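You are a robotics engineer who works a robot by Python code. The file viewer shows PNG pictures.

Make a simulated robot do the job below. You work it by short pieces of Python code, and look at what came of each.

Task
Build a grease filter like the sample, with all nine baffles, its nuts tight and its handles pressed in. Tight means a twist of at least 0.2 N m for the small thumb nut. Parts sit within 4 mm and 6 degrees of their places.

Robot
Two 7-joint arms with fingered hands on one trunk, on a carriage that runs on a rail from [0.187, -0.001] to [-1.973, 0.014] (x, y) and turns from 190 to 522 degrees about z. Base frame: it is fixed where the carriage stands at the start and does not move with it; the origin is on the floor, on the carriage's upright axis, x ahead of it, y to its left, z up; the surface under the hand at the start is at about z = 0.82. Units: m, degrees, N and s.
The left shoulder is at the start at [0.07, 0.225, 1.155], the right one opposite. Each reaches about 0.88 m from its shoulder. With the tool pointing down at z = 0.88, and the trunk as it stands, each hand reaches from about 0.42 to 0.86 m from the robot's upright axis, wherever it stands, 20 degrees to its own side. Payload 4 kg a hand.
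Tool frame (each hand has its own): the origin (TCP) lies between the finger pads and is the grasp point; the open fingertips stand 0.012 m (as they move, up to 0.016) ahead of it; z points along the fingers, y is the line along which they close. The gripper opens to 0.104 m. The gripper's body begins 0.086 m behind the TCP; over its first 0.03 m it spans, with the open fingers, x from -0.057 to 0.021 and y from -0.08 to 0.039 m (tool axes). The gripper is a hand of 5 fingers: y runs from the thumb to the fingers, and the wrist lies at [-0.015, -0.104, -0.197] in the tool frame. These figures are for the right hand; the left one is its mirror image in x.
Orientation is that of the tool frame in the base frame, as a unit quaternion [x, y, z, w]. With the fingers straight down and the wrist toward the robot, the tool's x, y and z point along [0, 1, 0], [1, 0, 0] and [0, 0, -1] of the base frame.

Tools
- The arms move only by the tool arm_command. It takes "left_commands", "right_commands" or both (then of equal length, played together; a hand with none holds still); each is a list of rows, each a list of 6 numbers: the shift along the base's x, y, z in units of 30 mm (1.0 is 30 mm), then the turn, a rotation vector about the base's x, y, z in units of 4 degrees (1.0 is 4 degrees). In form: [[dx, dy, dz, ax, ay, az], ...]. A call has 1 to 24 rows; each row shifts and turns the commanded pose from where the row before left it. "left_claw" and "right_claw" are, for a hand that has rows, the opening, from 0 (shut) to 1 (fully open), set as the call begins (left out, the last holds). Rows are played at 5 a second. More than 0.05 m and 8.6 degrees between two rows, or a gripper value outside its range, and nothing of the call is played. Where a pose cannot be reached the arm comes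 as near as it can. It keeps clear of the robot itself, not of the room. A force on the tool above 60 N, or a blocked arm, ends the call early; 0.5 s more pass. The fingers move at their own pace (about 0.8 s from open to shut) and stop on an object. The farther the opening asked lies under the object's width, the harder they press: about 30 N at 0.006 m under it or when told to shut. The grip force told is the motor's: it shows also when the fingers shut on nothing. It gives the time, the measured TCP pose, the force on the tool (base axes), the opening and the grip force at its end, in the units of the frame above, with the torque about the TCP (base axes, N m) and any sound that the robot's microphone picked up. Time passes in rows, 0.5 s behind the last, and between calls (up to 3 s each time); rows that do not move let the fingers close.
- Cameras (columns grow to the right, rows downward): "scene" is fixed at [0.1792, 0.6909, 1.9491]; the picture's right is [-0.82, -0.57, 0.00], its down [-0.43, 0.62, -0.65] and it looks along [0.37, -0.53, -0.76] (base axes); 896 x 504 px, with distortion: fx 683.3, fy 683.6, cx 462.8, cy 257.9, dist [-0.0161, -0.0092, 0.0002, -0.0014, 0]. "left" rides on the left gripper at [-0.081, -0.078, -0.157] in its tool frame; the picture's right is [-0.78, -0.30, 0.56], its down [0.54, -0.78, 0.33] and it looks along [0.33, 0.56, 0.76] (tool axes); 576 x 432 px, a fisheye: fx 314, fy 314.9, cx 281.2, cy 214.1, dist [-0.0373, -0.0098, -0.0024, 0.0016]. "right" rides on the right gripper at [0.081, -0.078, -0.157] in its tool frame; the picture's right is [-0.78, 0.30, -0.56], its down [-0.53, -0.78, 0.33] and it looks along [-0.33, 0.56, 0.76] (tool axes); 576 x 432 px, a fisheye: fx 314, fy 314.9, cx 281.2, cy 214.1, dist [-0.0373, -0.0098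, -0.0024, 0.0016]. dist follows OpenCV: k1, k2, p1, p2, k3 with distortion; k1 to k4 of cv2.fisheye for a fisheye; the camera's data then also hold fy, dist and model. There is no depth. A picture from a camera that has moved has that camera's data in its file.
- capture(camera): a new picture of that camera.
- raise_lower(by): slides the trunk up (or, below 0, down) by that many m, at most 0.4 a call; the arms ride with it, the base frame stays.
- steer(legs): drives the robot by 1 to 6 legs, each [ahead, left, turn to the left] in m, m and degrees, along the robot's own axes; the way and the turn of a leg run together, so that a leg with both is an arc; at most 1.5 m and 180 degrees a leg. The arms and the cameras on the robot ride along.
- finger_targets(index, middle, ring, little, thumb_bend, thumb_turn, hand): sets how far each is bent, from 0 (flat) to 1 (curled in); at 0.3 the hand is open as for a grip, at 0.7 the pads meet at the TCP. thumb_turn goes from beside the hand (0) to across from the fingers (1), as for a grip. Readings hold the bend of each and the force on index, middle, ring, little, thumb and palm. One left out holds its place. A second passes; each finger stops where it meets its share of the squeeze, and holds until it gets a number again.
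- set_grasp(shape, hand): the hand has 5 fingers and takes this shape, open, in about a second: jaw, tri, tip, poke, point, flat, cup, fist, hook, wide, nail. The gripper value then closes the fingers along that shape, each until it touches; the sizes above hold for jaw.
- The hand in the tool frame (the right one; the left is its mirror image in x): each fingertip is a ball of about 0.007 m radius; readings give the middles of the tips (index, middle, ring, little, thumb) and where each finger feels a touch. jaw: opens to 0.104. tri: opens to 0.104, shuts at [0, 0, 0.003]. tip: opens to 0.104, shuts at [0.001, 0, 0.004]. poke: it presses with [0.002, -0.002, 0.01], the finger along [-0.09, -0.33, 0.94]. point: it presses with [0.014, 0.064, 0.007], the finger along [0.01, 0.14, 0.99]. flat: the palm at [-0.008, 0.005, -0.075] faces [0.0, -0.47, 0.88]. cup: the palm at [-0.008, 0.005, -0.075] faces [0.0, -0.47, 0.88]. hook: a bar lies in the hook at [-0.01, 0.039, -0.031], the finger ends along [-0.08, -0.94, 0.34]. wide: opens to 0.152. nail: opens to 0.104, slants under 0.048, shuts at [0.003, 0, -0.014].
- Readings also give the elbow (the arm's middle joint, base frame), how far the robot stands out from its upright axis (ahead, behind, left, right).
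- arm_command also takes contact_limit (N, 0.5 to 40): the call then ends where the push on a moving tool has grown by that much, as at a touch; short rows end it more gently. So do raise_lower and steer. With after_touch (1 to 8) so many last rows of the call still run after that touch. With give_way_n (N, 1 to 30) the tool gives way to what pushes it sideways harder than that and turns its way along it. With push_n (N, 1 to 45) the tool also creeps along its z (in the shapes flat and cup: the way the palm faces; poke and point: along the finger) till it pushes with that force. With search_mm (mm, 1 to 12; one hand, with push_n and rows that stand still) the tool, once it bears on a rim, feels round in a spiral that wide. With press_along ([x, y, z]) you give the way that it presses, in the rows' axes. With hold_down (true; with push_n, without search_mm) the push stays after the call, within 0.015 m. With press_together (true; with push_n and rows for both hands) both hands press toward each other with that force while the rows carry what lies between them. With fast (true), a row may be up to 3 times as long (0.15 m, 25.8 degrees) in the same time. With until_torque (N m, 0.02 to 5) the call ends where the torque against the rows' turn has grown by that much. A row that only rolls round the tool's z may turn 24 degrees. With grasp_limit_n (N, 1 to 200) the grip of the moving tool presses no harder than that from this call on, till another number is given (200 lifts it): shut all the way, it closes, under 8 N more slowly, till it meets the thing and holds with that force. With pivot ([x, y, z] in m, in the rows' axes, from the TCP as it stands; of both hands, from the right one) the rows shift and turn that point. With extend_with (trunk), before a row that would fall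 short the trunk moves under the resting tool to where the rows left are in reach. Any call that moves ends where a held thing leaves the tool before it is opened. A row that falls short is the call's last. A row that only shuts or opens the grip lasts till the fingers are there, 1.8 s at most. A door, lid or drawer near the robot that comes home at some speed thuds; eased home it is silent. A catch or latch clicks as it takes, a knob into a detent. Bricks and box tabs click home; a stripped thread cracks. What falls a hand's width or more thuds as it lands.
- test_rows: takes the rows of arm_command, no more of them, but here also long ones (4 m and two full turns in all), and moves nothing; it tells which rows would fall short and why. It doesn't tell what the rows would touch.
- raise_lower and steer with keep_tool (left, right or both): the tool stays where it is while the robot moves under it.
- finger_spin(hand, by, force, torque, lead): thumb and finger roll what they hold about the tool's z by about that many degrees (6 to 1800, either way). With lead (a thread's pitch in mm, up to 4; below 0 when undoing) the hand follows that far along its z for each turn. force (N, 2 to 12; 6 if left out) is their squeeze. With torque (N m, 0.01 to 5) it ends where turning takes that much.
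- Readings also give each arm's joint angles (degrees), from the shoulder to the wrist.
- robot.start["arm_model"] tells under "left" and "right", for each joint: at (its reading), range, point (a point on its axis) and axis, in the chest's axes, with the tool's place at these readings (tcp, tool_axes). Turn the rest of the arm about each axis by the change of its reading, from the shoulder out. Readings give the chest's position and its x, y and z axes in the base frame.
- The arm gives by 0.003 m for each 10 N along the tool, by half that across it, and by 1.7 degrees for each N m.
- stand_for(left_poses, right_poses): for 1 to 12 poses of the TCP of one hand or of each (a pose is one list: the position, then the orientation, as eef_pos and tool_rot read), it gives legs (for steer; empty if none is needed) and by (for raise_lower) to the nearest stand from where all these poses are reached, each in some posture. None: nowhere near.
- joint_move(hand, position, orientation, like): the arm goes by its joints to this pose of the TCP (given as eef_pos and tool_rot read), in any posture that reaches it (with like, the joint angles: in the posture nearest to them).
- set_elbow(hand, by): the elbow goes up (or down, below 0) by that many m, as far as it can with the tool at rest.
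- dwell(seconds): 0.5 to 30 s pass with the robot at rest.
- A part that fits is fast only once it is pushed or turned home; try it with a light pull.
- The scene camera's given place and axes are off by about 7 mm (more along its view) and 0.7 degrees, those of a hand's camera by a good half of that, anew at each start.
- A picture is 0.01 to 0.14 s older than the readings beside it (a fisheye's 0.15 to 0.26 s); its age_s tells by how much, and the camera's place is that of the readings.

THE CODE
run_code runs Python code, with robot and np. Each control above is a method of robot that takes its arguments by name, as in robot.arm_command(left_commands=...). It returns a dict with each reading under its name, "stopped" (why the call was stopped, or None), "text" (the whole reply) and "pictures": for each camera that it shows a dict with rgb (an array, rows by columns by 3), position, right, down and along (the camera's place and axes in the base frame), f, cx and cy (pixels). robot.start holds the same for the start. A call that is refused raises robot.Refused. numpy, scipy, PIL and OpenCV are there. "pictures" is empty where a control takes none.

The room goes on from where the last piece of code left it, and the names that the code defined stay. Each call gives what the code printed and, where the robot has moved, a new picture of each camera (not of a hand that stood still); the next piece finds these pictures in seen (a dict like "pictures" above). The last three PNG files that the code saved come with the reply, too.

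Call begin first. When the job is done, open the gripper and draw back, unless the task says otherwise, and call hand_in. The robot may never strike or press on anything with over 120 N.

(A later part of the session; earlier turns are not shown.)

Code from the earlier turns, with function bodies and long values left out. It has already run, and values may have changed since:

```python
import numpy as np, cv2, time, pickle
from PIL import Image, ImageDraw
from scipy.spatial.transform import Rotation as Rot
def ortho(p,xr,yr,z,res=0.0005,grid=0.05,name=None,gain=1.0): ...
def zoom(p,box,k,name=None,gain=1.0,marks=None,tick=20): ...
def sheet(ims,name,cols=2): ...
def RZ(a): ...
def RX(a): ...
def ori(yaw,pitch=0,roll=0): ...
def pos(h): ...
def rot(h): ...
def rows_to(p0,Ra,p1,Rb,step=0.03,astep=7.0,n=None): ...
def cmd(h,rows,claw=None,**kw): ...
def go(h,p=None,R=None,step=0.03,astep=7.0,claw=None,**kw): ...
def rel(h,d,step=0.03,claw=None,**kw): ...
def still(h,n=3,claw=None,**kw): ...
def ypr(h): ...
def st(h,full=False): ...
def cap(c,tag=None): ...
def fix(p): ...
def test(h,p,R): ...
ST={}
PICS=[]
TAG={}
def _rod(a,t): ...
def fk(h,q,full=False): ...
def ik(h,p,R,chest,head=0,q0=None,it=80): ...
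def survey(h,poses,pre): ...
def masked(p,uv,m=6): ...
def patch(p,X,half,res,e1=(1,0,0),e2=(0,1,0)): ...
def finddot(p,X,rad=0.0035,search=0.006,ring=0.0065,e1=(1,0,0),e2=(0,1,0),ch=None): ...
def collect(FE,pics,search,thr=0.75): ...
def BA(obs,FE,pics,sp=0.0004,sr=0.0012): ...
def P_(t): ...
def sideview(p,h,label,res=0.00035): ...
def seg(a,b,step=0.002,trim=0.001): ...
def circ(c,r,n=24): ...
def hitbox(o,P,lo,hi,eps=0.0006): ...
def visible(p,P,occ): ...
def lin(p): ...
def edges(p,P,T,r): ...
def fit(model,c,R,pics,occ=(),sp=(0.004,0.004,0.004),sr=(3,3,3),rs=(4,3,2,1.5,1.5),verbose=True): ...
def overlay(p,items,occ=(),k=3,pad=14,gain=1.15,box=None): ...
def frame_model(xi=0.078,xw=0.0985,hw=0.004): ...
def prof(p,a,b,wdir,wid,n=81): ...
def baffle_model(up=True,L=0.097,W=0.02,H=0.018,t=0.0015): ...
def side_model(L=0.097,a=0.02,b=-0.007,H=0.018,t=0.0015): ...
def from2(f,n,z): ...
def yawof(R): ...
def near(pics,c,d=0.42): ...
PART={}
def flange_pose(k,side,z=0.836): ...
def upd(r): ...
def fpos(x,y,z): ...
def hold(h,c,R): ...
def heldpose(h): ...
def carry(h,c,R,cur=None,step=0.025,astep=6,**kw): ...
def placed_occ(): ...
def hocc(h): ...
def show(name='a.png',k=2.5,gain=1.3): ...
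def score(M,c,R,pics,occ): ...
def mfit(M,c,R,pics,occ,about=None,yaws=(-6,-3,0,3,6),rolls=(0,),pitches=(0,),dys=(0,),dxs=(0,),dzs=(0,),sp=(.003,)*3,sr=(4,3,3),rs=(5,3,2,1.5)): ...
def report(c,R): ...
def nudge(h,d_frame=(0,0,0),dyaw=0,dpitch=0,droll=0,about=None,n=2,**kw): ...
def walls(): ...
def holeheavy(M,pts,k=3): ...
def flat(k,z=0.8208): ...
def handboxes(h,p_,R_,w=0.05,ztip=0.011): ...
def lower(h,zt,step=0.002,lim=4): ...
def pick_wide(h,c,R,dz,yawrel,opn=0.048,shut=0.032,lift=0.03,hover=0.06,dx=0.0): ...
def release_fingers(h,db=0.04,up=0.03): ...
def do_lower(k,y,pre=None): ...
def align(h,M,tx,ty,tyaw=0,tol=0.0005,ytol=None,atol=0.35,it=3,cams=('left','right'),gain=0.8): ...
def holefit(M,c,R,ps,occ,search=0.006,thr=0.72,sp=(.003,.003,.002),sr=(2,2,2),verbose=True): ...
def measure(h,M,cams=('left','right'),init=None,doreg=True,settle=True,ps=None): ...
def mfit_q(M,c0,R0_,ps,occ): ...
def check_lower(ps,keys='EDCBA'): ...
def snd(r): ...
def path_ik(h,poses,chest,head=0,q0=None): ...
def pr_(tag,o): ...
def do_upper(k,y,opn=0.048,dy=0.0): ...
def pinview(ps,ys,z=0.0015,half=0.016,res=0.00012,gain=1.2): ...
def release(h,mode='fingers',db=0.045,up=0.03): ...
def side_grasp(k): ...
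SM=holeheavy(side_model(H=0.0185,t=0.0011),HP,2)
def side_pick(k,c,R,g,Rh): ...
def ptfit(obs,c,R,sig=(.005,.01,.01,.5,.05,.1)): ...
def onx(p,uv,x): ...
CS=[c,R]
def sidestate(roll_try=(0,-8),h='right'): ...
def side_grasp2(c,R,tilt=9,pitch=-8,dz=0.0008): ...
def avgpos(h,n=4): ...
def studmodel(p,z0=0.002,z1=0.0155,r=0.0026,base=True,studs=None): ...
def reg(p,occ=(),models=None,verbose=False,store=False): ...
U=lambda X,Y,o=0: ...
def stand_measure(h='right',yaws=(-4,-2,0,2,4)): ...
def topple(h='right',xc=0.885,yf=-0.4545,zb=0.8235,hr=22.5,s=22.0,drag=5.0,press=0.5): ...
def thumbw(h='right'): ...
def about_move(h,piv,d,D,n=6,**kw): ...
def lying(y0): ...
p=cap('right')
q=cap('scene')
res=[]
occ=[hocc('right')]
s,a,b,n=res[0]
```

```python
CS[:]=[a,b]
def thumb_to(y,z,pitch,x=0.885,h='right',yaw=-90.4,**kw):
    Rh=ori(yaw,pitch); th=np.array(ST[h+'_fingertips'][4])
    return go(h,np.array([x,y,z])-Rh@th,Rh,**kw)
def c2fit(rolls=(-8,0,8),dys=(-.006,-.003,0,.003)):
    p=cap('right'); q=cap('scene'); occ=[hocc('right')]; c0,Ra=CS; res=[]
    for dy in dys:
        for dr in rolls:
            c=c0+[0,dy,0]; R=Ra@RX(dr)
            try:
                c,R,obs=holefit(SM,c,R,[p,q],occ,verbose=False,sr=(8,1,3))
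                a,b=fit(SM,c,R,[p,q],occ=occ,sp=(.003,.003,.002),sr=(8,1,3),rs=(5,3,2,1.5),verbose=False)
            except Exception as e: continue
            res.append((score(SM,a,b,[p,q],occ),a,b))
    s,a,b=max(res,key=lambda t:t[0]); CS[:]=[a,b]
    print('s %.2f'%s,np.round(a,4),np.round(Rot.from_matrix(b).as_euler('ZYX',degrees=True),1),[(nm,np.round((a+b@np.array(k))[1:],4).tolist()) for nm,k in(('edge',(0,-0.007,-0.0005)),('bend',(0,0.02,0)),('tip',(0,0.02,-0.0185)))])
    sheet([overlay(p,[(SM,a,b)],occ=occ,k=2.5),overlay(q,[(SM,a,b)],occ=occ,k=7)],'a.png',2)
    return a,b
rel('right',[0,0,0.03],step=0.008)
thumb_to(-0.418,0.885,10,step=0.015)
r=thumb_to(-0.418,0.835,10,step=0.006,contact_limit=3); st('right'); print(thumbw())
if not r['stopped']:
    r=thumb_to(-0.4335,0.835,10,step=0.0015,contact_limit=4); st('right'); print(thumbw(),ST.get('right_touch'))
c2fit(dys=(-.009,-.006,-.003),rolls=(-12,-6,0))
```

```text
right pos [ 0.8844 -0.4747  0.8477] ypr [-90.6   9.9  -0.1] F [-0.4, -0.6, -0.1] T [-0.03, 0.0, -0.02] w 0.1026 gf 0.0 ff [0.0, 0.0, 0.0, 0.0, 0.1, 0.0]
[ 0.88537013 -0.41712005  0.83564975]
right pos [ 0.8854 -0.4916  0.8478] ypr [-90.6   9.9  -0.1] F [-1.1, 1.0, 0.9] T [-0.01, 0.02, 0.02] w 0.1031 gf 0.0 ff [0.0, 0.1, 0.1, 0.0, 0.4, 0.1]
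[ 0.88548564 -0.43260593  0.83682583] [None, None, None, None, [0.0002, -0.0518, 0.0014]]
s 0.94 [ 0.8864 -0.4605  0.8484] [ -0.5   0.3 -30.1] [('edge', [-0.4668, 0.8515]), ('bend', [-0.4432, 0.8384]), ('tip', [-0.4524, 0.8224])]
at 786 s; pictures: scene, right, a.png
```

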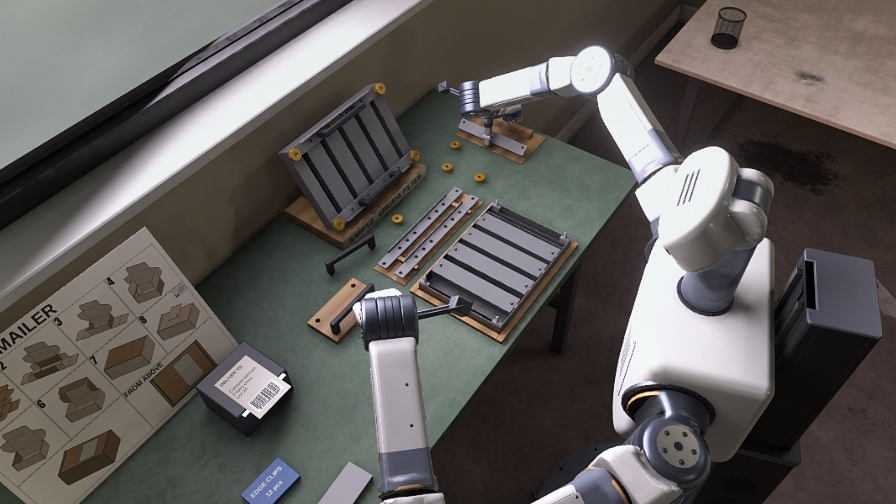

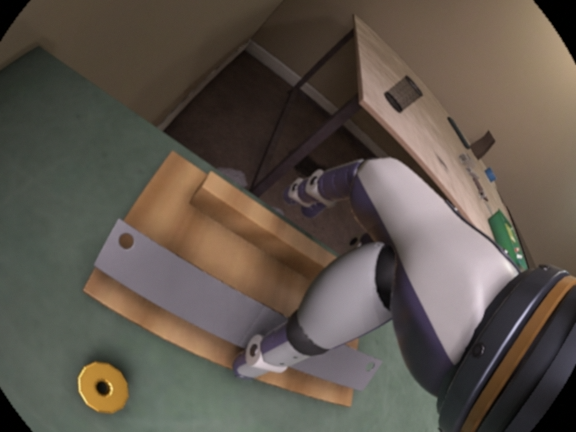

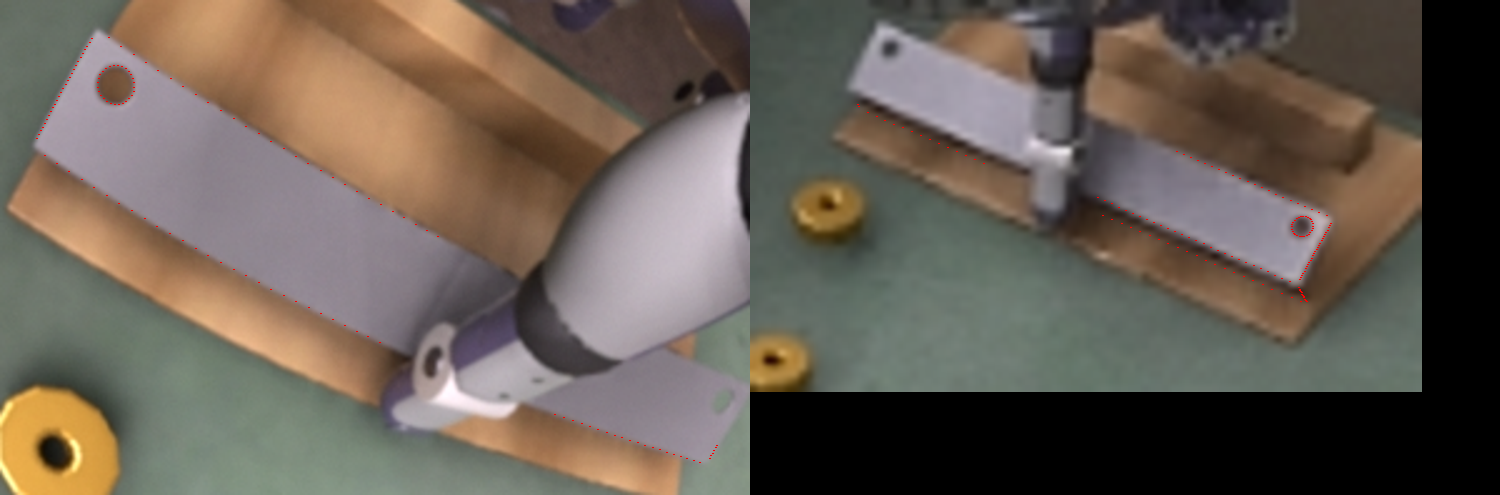

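```python
rel('right',[0,0.005,0],step=0.003); rel('right',[0,0,0.05],step=0.012)
thumb_to(-0.457,0.885,-18,step=0.015,astep=5); st('right',True)
Rh=rot('right'); print(np.round(np.array(ST['right_fingertips'])@Rh.T+pos('right'),4))
r=thumb_to(-0.457,0.862,-18,step=0.005,contact_limit=3); print(thumbw(),ST['right_finger forces'])
c2fit(dys=(0,.004,.008),rolls=(0,8))
```

```text
right pos [ 0.8858 -0.512   0.8683] ypr [-90.3 -17.8   0.4] F [-0.7, -1.5, -0.1] T [0.0, 0.0, -0.05] w 0.0993 gf 0.0 ff [0.1, 0.0, 0.1, 0.0, 0.1, 0.1]
   j [-59.9, 118.7, 28.3, 49.6, 104.3, -73.2, 89.9] elbow [0.56, -0.4247, 1.1634] chest [0.1856, -0.0009, 1.0907] 
   tips [[0.0096, 0.0581, 0.0027], [-0.008, 0.059, 0.004], [-0.0249, -0.0069, -0.0552], [-0.0362, -0.0083, -0.0615], [-0.0003, -0.0584, 0.0012]] [0.3, 0.3, 0.95, 0.96, 0.12, 0.97]
[[ 0.8952 -0.5665  0.848 ]
 [ 0.8776 -0.5669  0.8464]
 [ 0.8604 -0.5222  0.9228]
 [ 0.8491 -0.5227  0.9291]
 [ 0.8858 -0.456   0.885 ]]
[ 0.88389445 -0.45893766  0.86284208] [0.4, 0.9, 0.1, 0.0, 0.1, 0.0]
s 0.46 [ 0.8869 -0.4476  0.842 ] [ -0.3   0.4 -32.5] [('edge', [-0.4538, 0.8453]), ('bend', [-0.4308, 0.8312]), ('tip', [-0.4407, 0.8156])]
at 793 s; pictures: scene, right, a.png
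```

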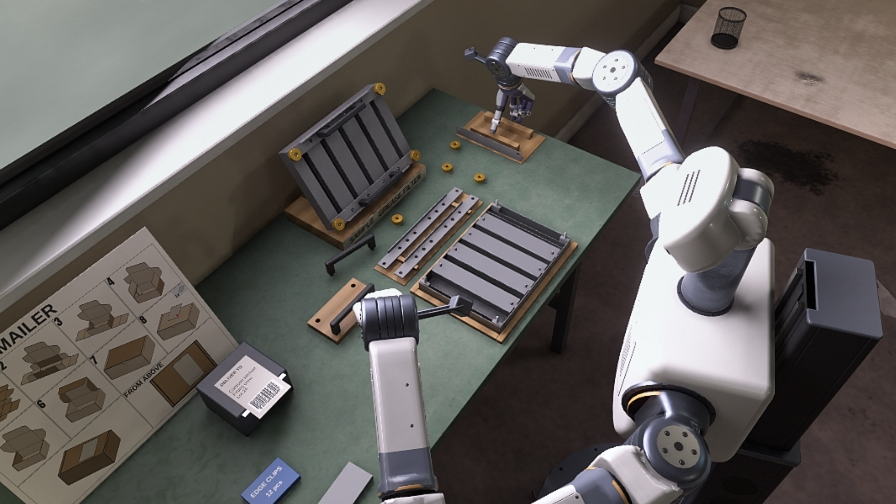

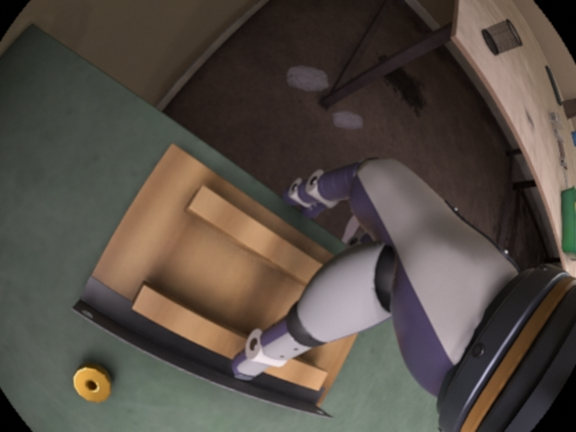

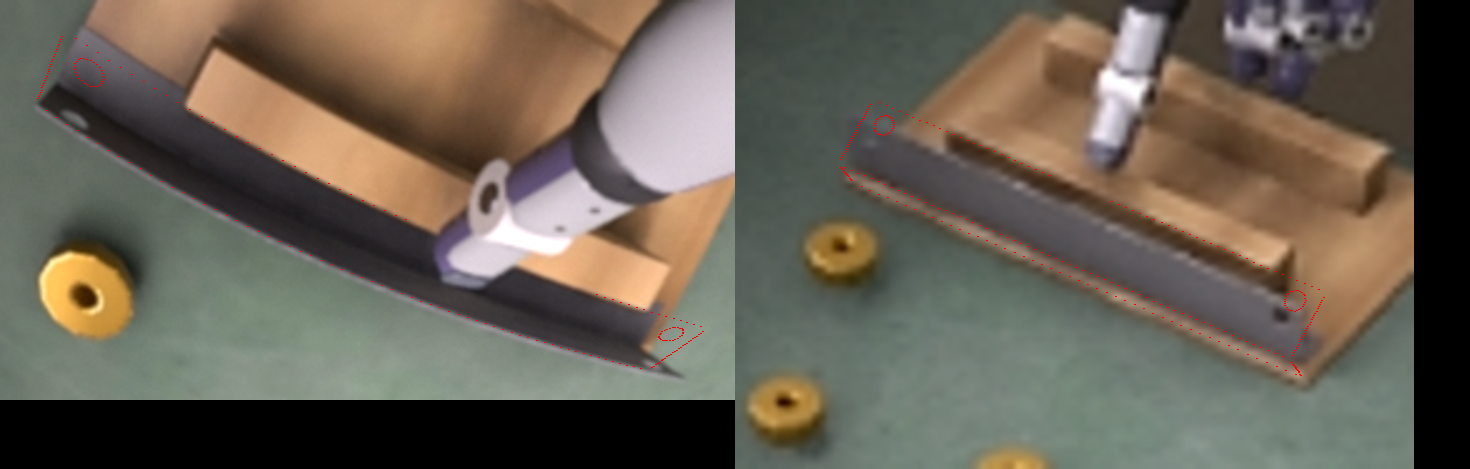

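```python
print(ST.get('right_touch'))
rel('right',[0,0,0.02],step=0.008)
r=upd(robot.finger_targets(index=0.05,middle=0.05,thumb_bend=0.05,hand='right')); st('right',True)
print(np.round(np.array(ST['right_fingertips'])@rot('right').T+pos('right'),4))
CS[:]=[np.array([0.886,-0.434,0.8435]),RZ(-0.4)@RX(-90)]
c2fit(rolls=(0,),dys=(-.003,0,.003))
p=cap('right')
ortho(p,(0.76,1.02),(-0.62,-0.38),0.821,res=0.0003,grid=0.02,name='b.png',gain=1.2)
```

```text
[[0.009, 0.0564, 0.0092], [-0.0077, 0.0571, 0.0093], None, None, None]
right pos [ 0.8835 -0.515   0.8661] ypr [-90.5 -17.9  -0.4] F [-0.2, 0.2, -0.2] T [0.03, 0.0, -0.01] w 0.1456 gf 0.1 ff [0.1, 0.0, 0.0, 0.0, 0.0, 0.1]
   j [-60.5, 118.7, 28.3, 49.0, 104.7, -73.5, 89.2] elbow [0.5614, -0.4225, 1.1625] chest [0.1854, -0.001, 1.0907] 
   tips [[0.0096, 0.0827, -0.012], [-0.0114, 0.0975, -0.0116], [-0.0249, -0.0069, -0.0552], [-0.0362, -0.0083, -0.0615], [-0.0022, -0.0774, -0.0074]] [0.12, 0.07, 0.95, 0.96, 0.0, 0.97]
[[ 0.8924 -0.5974  0.852 ]
 [ 0.8713 -0.6112  0.8472]
 [ 0.8589 -0.5253  0.9209]
 [ 0.8477 -0.5258  0.9274]
 [ 0.882  -0.4436  0.897 ]]
s 0.64 [ 0.8854 -0.4365  0.8453] [ -0.4   0.1 -86.7] [('edge', [-0.4374, 0.8523]), ('bend', [-0.4354, 0.8254]), ('tip', [-0.4539, 0.8243])]
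at 799 s; pictures: scene, right, a.png, b.png
```

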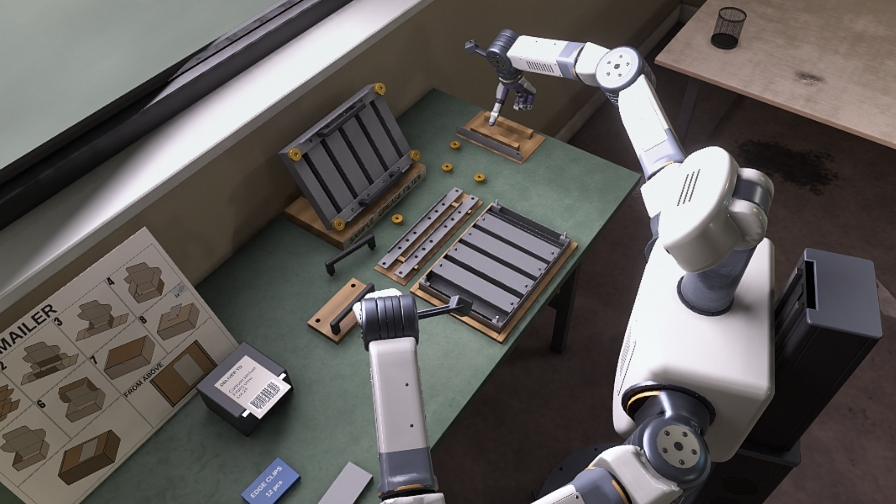

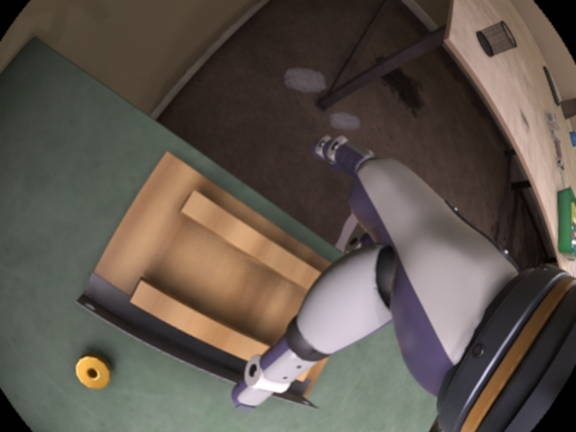

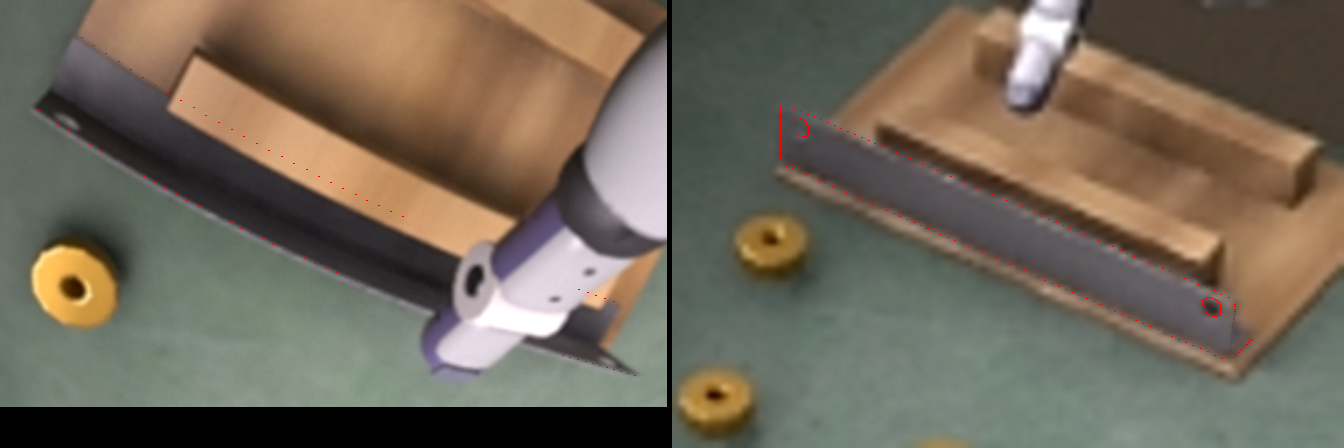

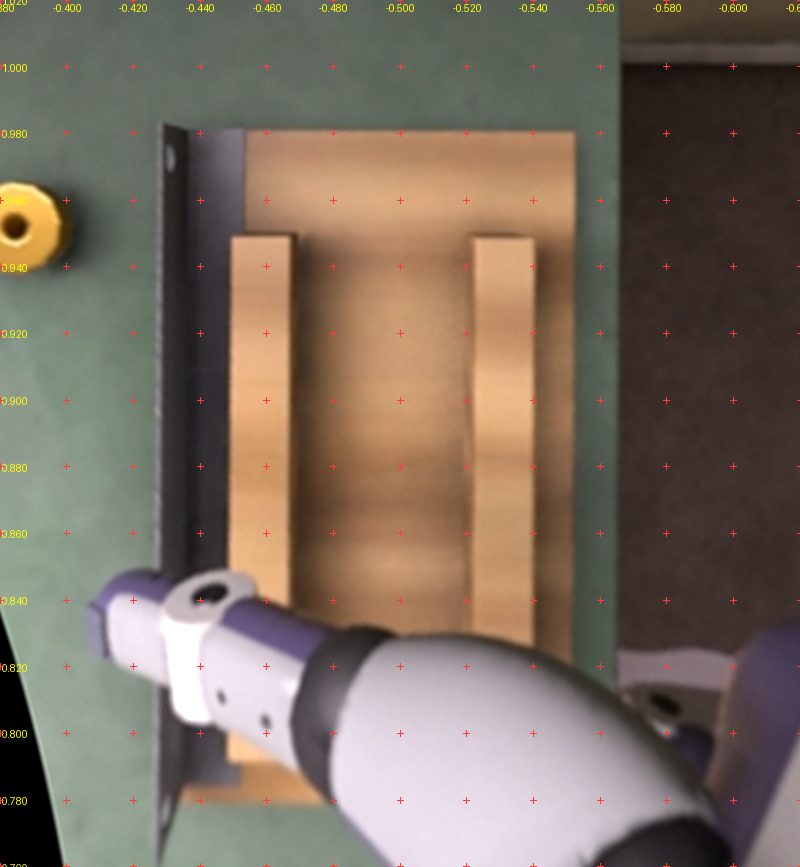

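```python
def topple2(h='right',xc=0.885,yf=-0.4543,zb=0.8235,hr=22.5,s=19.5,press=0.9,p0=16,p1=-6,yaw=-90.4):
    th=np.array(ST[h+'_fingertips'][4])
    def W(u,z,pt):
        Rh=ori(yaw,pt); return np.array([xc,yf+u*1e-3,zb+z*1e-3])-Rh@th,Rh
    rr=lambda t,a,b:(a*np.cos(np.radians(t))-b*np.sin(np.radians(t)),a*np.sin(np.radians(t))+b*np.cos(np.radians(t)))
    go(h,*W(36,62,p0),step=0.015,astep=5); go(h,*W(36,s,p0),step=0.006,contact_limit=3); st(h)
    t1=np.degrees(np.arcsin(17.4/hr)); sk=hr*np.cos(np.radians(t1))
    P1=[(32,s,p0),(28,s,p0)]+[rr(t,25.2,s)+(p0+(p1-p0)*t/90,) for t in np.linspace(0,t1,12)]
    P2=[tuple(np.add((0,hr),rr(t,7.8-press*min(1,(t-t1)/25),s-sk)))+(p0+(p1-p0)*t/90,) for t in np.linspace(t1,90,8)[1:]]
    cur,Rc=pos(h),rot(h); rows=[]
    for q in P1+P2:
        w,Rw=W(*q); rows+=rows_to(cur,Rc,w,Rw,n=1); cur,Rc=w,Rw
    r=cmd(h,rows,contact_limit=8); st(h); print(thumbw(h),ST.get(h+'_touch'))
    return r
r=topple2()
CS[:]=[np.array([0.886,-0.461,0.847]),RZ(-0.4)]
c2fit(rolls=(-15,0),dys=(-.003,0,.003))
```

```text
right pos [ 0.8875 -0.4954  0.8562] ypr [-90.5  16.    0.2] F [-0.1, 0.2, -0.5] T [0.0, -0.01, 0.01] w 0.1529 gf 0.0 ff [0.1, 0.0, 0.0, 0.1, 0.0, 0.1]
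right pos [ 0.8858 -0.5353  0.839 ] ypr [-90.2  -6.3  -0.1] F [0.4, -0.3, 4.3] T [0.27, 0.01, -0.02] w 0.1522 gf 2.1 ff [0.1, 0.1, 0.1, 0.0, 4.0, 0.0]
[ 0.88551774 -0.46173196  0.85337197] [None, None, None, None, [-0.0013, -0.0748, -0.0006]]
s 0.77 [ 0.8854 -0.4607  0.8474] [-0.4  0.1 -3. ] [('edge', [-0.4677, 0.8473]), ('bend', [-0.4408, 0.8464]), ('tip', [-0.4417, 0.8279])]
at 810 s; pictures: scene, right, a.png
```

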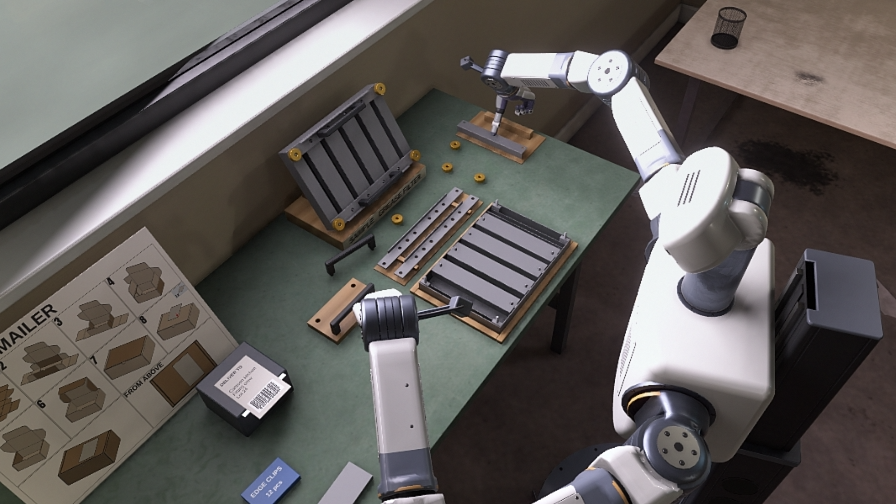

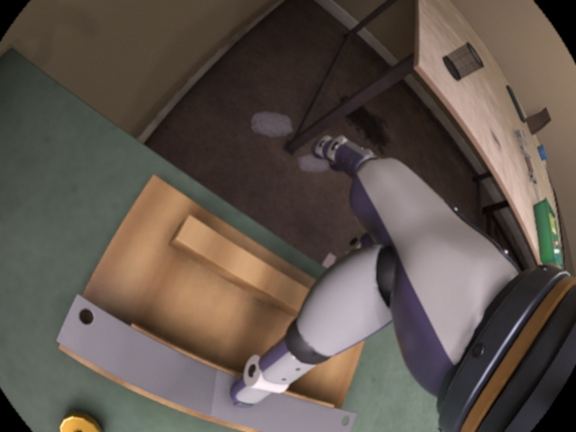

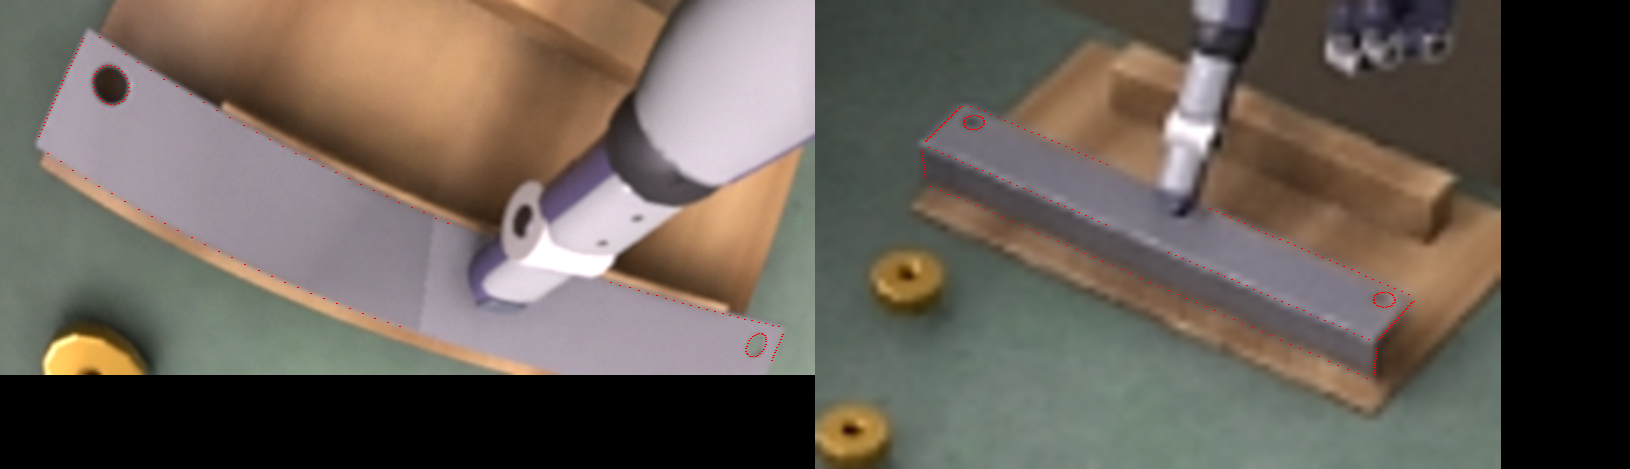

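```python
r=rel('right',[0,-0.004,0],step=0.001); st('right'); print(thumbw(),ST.get('right_touch'))
c2fit(rolls=(0,),dys=(-.004,-.002,0))
```

```text
right pos [ 0.8864 -0.5394  0.8401] ypr [-90.3  -6.1  -0. ] F [0.5, 1.4, 2.1] T [0.18, 0.0, -0.05] w 0.1533 gf 1.3 ff [0.0, 0.0, 0.1, 0.0, 2.1, 0.0]
[ 0.88605369 -0.46442209  0.85471514] [None, None, None, None, [-0.0009, -0.0762, 0.0002]]
s 0.75 [ 0.8856 -0.4642  0.8473] [-0.4  0.6 -2.1] [('edge', [-0.4712, 0.8471]), ('bend', [-0.4442, 0.8466]), ('tip', [-0.4449, 0.8281])]
at 813 s; pictures: scene, right, a.png
```

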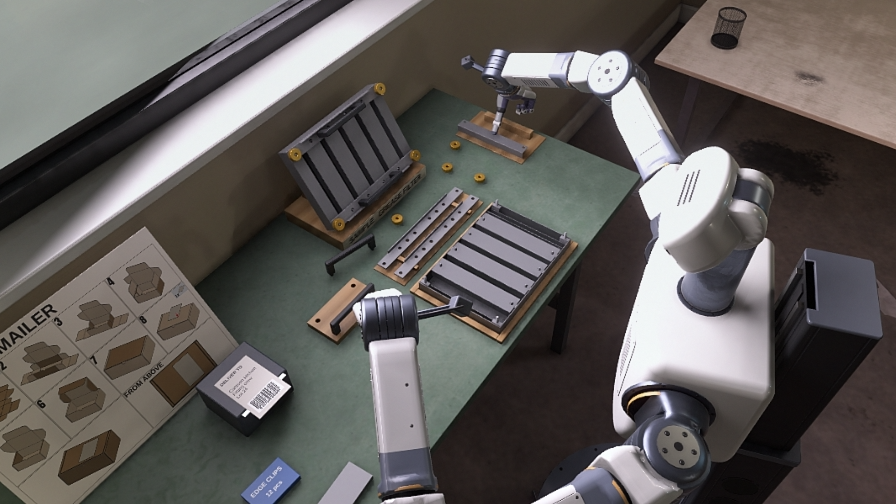

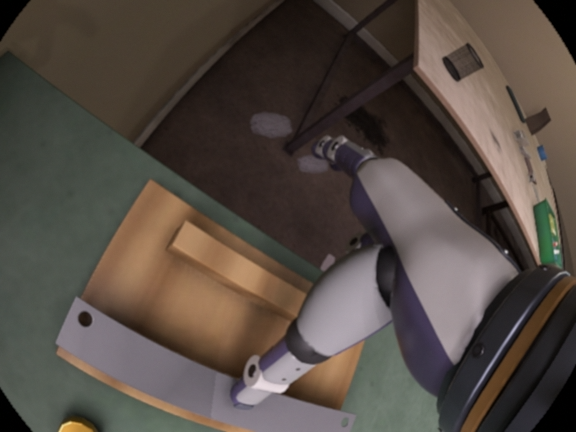

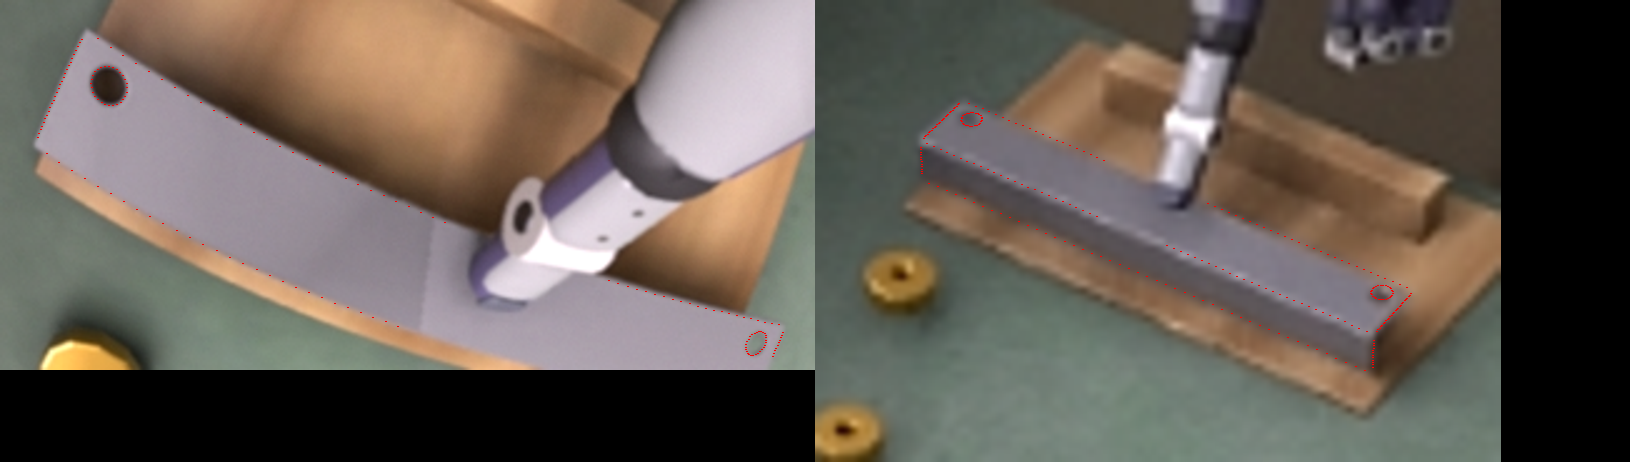

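```python
r=rel('right',[0,-0.0062,-0.0003],step=0.001); st('right'); print(thumbw(),ST.get('right_touch'))
a,b=c2fit(rolls=(0,4),dys=(-.006,-.004))
if a[1]<-0.4685:
    rel('right',[0,0,0.004],step=0.001); rel('right',[0,0,0.025],step=0.008); st('right')
    c2fit(rolls=(0,-10),dys=(0,.002))
```

```text
right pos [ 0.8862 -0.5434  0.8384] ypr [-90.2  -6.3  -0. ] F [0.0, 1.3, 2.0] T [0.12, -0.04, 0.0] w 0.1534 gf 1.5 ff [0.0, 0.1, 0.0, 0.1, 2.1, 0.1]
[ 0.88430676 -0.46742904  0.85293577] [None, None, None, None, [-0.0023, -0.0766, 0.0001]]
s 0.71 [ 0.884  -0.4643  0.8475] [-0.2 -0.2 -2.7] [('edge', [-0.4713, 0.8473]), ('bend', [-0.4443, 0.8466]), ('tip', [-0.4452, 0.8281])]
at 817 s; pictures: scene, right, a.png
```

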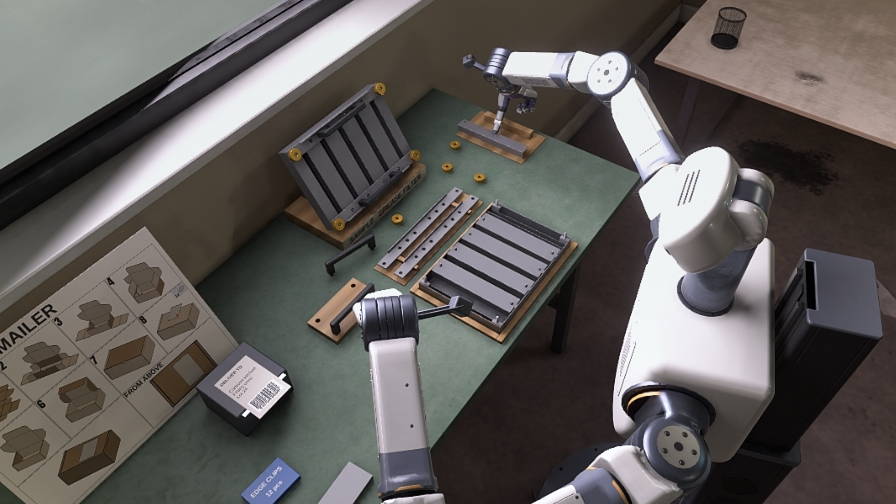

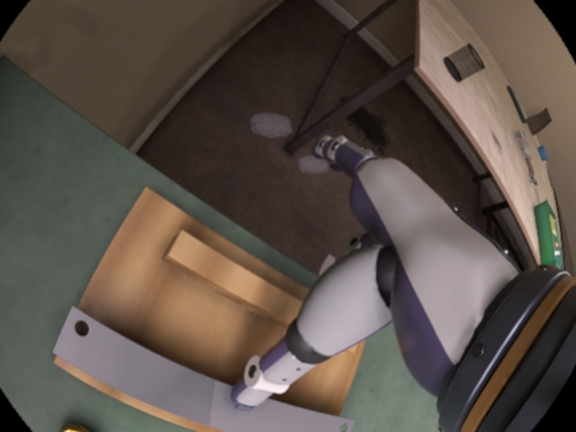

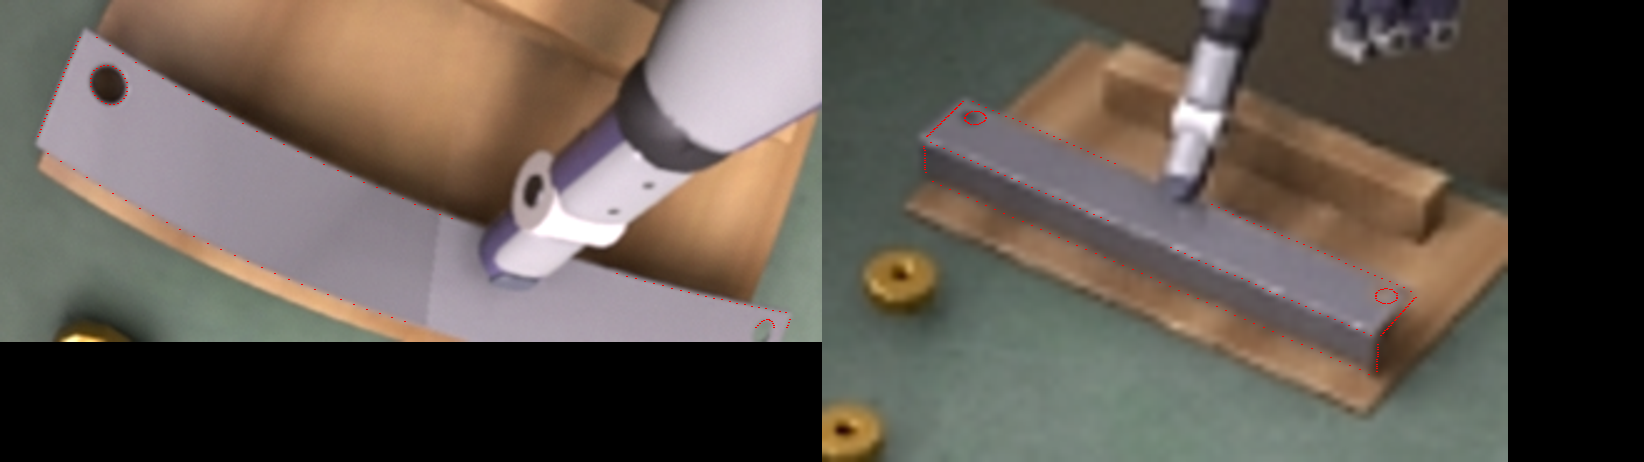

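```python
rel('right',[0,0,0.0013],step=0.0007); print(ST['right_finger forces'][4],thumbw())
rel('right',[0,0.010,0],step=0.002); print(ST['right_finger forces'][4],thumbw())
for i in range(6):
    rel('right',[0,0,-0.0008],step=0.0008); f=ST['right_finger forces'][4]; print(f,thumbw())
    if f>5: break
c2fit(rolls=(0,),dys=(0,.002))
for i in range(3):
    f=ST['right_finger forces'][4]
    rel('right',[0,-0.003,-0.0003*np.clip(6-f,-1,3)],step=0.001); st('right'); print(thumbw())
    a,b=c2fit(rolls=(0,),dys=(-.003,0))
```

```text
0.9 [ 0.88374859 -0.4697192   0.85272511]
2.4 [ 0.88664129 -0.46239849  0.85279026]
3.2 [ 0.88734493 -0.46148615  0.85225708]
3.3 [ 0.88732671 -0.46151226  0.85230275]
4.7 [ 0.88432671 -0.46221226  0.85220275]
4.9 [ 0.88463003 -0.46107805  0.85429657]
5.0 [ 0.88452979 -0.46110915  0.85424559]
6.8 [ 0.88702979 -0.46060915  0.85484559]
s 0.72 [ 0.8847 -0.4604  0.8474] [-0.7 -0.6 -2.9] [('edge', [-0.4674, 0.8473]), ('bend', [-0.4405, 0.8464]), ('tip', [-0.4414, 0.8279])]
right pos [ 0.8855 -0.5365  0.8365] ypr [-90.2  -6.7   0.2] F [0.5, 0.6, 4.0] T [0.26, 0.01, -0.01] w 0.1541 gf 1.7 ff [0.1, 0.0, 0.0, 0.1, 4.1, 0.0]
[ 0.8838577  -0.46106678  0.85274012]
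s 0.78 [ 0.8847 -0.4596  0.8474] [-0.5 -0.5 -3.9] [('edge', [-0.4666, 0.8473]), ('bend', [-0.4396, 0.846]), ('tip', [-0.4409, 0.8275])]
right pos [ 0.8866 -0.5412  0.8361] ypr [-90.1  -6.7   0.2] F [0.1, 1.3, 4.5] T [0.36, 0.02, 0.01] w 0.1549 gf 2.4 ff [0.0, 0.1, 0.0, 0.0, 5.1, 0.0]
[ 0.88480886 -0.46500536  0.85182476]
s 0.86 [ 0.8856 -0.4615  0.8478] [-0.5 -0.2 -2.7] [('edge', [-0.4685, 0.8476]), ('bend', [-0.4415, 0.8468]), ('tip', [-0.4424, 0.8284])]
right pos [ 0.8876 -0.5435  0.8363] ypr [-90.1  -6.7   0.2] F [0.8, 1.8, 5.0] T [0.37, 0.03, -0.04] w 0.155 gf 2.3 ff [0.0, 0.0, 0.0, 0.0, 4.9, 0.0]
[ 0.88480676 -0.46651344  0.85301907]
s 0.69 [ 0.8845 -0.4646  0.8472] [-0.6  0.1 -2.6] [('edge', [-0.4716, 0.8471]), ('bend', [-0.4446, 0.8463]), ('tip', [-0.4454, 0.8278])]
at 830 s; pictures: scene, a.png
```

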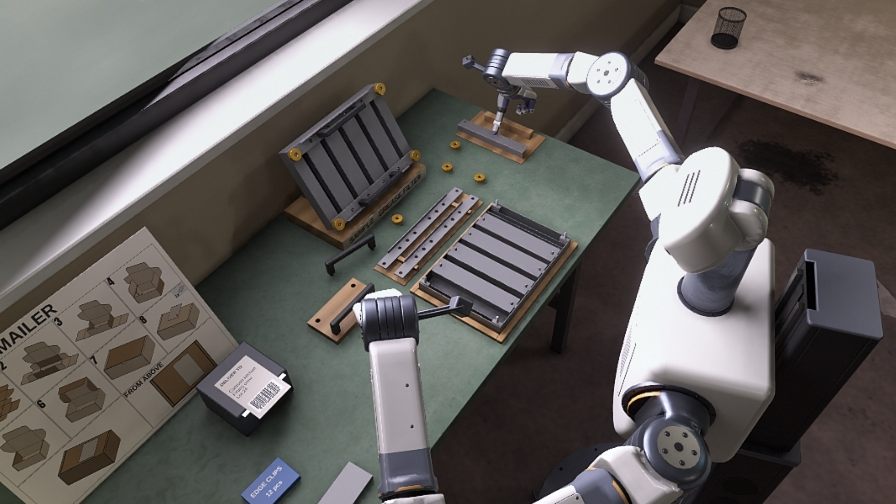

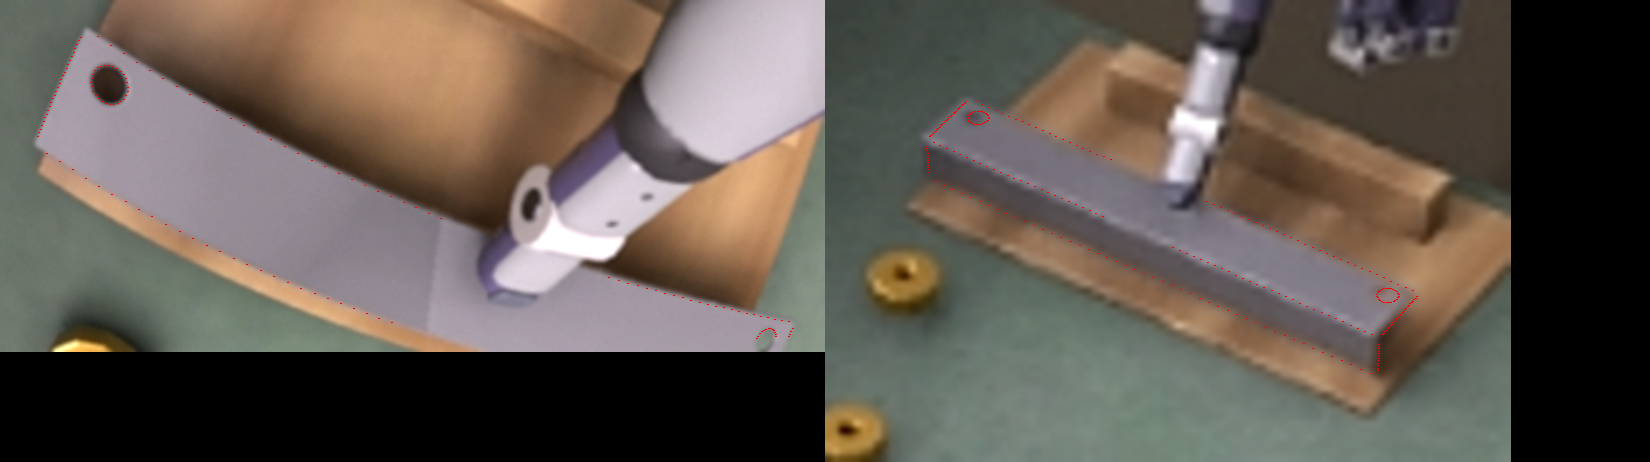

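```python
for k,v in PART.items():
    try: print(k,np.round(v[-2],4),np.round(Rot.from_matrix(v[-1]).as_euler('ZYX',degrees=True),1))
    except Exception as e: print(k,type(v))
print(list(TAG.keys()))
p0=PICS[0]; print(p0['cam'],len(PICS))
sc=[p for p in PICS if p['cam']=='scene']
sheet([zoom(sc[0],(445,100,555,175),8,gain=1.4),zoom(sc[-1],(445,100,555,175),8,gain=1.4)],'a.png',2)
```

```text
l1 [0.6595 0.0915 0.8263] [21.3  2.1 -4.9]
l2 [0.674  0.1677 0.8187] [ 2.3 -0.3  0.5]
l3 [0.6738 0.2317 0.82  ] [ 0.  -0.2  0.5]
l4 [0.6527 0.3313 0.8202] [-10.9  -0.1  -0. ]
l5 [0.9132 0.277  0.8202] [-14.4  -0.1   0.2]
u1 [ 0.648  -0.3299  0.8381] [-0.4 -0.1 -0.4]
u2 [ 0.6662 -0.395   0.8382] [ 0.4 -0.  -0.3]
u3 [ 0.636  -0.4528  0.8377] [-1.7 -0.1 -0. ]
u4 [ 0.6642 -0.517   0.8375] [-2.5  0.1  0. ]
c1 [ 0.8825 -0.465   0.8479] [-0.3 -0.2 -3.1]
c2 [ 0.882  -0.5301  0.8478] [-0.3 -0.3 -3.9]
['L0', 'R0', 'L1', 'R1', 'R2', 'R3', 'R4', 'R5', 'R6', 'RA0', 'RA1', 'RA2', 'RA3', 'LA0', 'LA1', 'LA2', 'LA3', 'LA4', 'LA5', 'LA6', 'LA7', 'S1', 'RC0', 'RC1', 'RC2', 'RD0', 'RE0', 'RE1']
left 239
at 830 s; pictures: a.png
```

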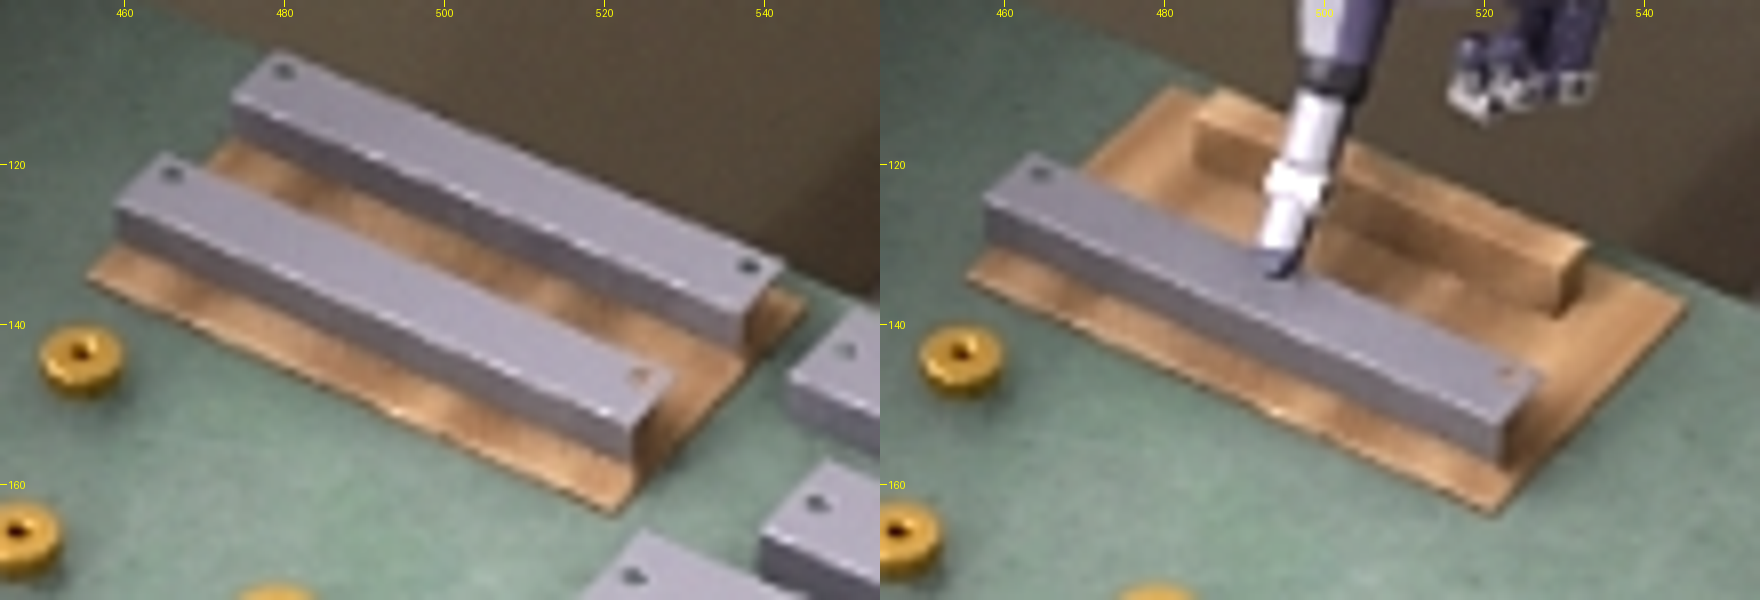

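```python
rel('right',[0,0,0.005],step=0.001); st('right'); rel('right',[0,0,0.03],step=0.008); st('right')
c2fit(rolls=(0,-10,-20),dys=(0,.002))
```

```text
right pos [ 0.8851 -0.5443  0.8393] ypr [-90.2  -6.3  -0. ] F [0.3, 0.7, 1.5] T [0.13, 0.0, -0.03] w 0.1533 gf 1.0 ff [0.0, 0.0, 0.0, 0.0, 1.5, 0.0]
right pos [ 0.8853 -0.5454  0.8685] ypr [-90.3  -6.   -0. ] F [0.4, -0.5, -0.4] T [0.0, 0.03, -0.02] w 0.1509 gf 0.1 ff [0.0, 0.1, 0.0, 0.0, 0.1, 0.0]
s 0.76 [ 0.8848 -0.4653  0.8482] [-1.1  0.2 -3.7] [('edge', [-0.4723, 0.8482]), ('bend', [-0.4453, 0.8469]), ('tip', [-0.4465, 0.8284])]
at 835 s; pictures: scene, right, a.png
```

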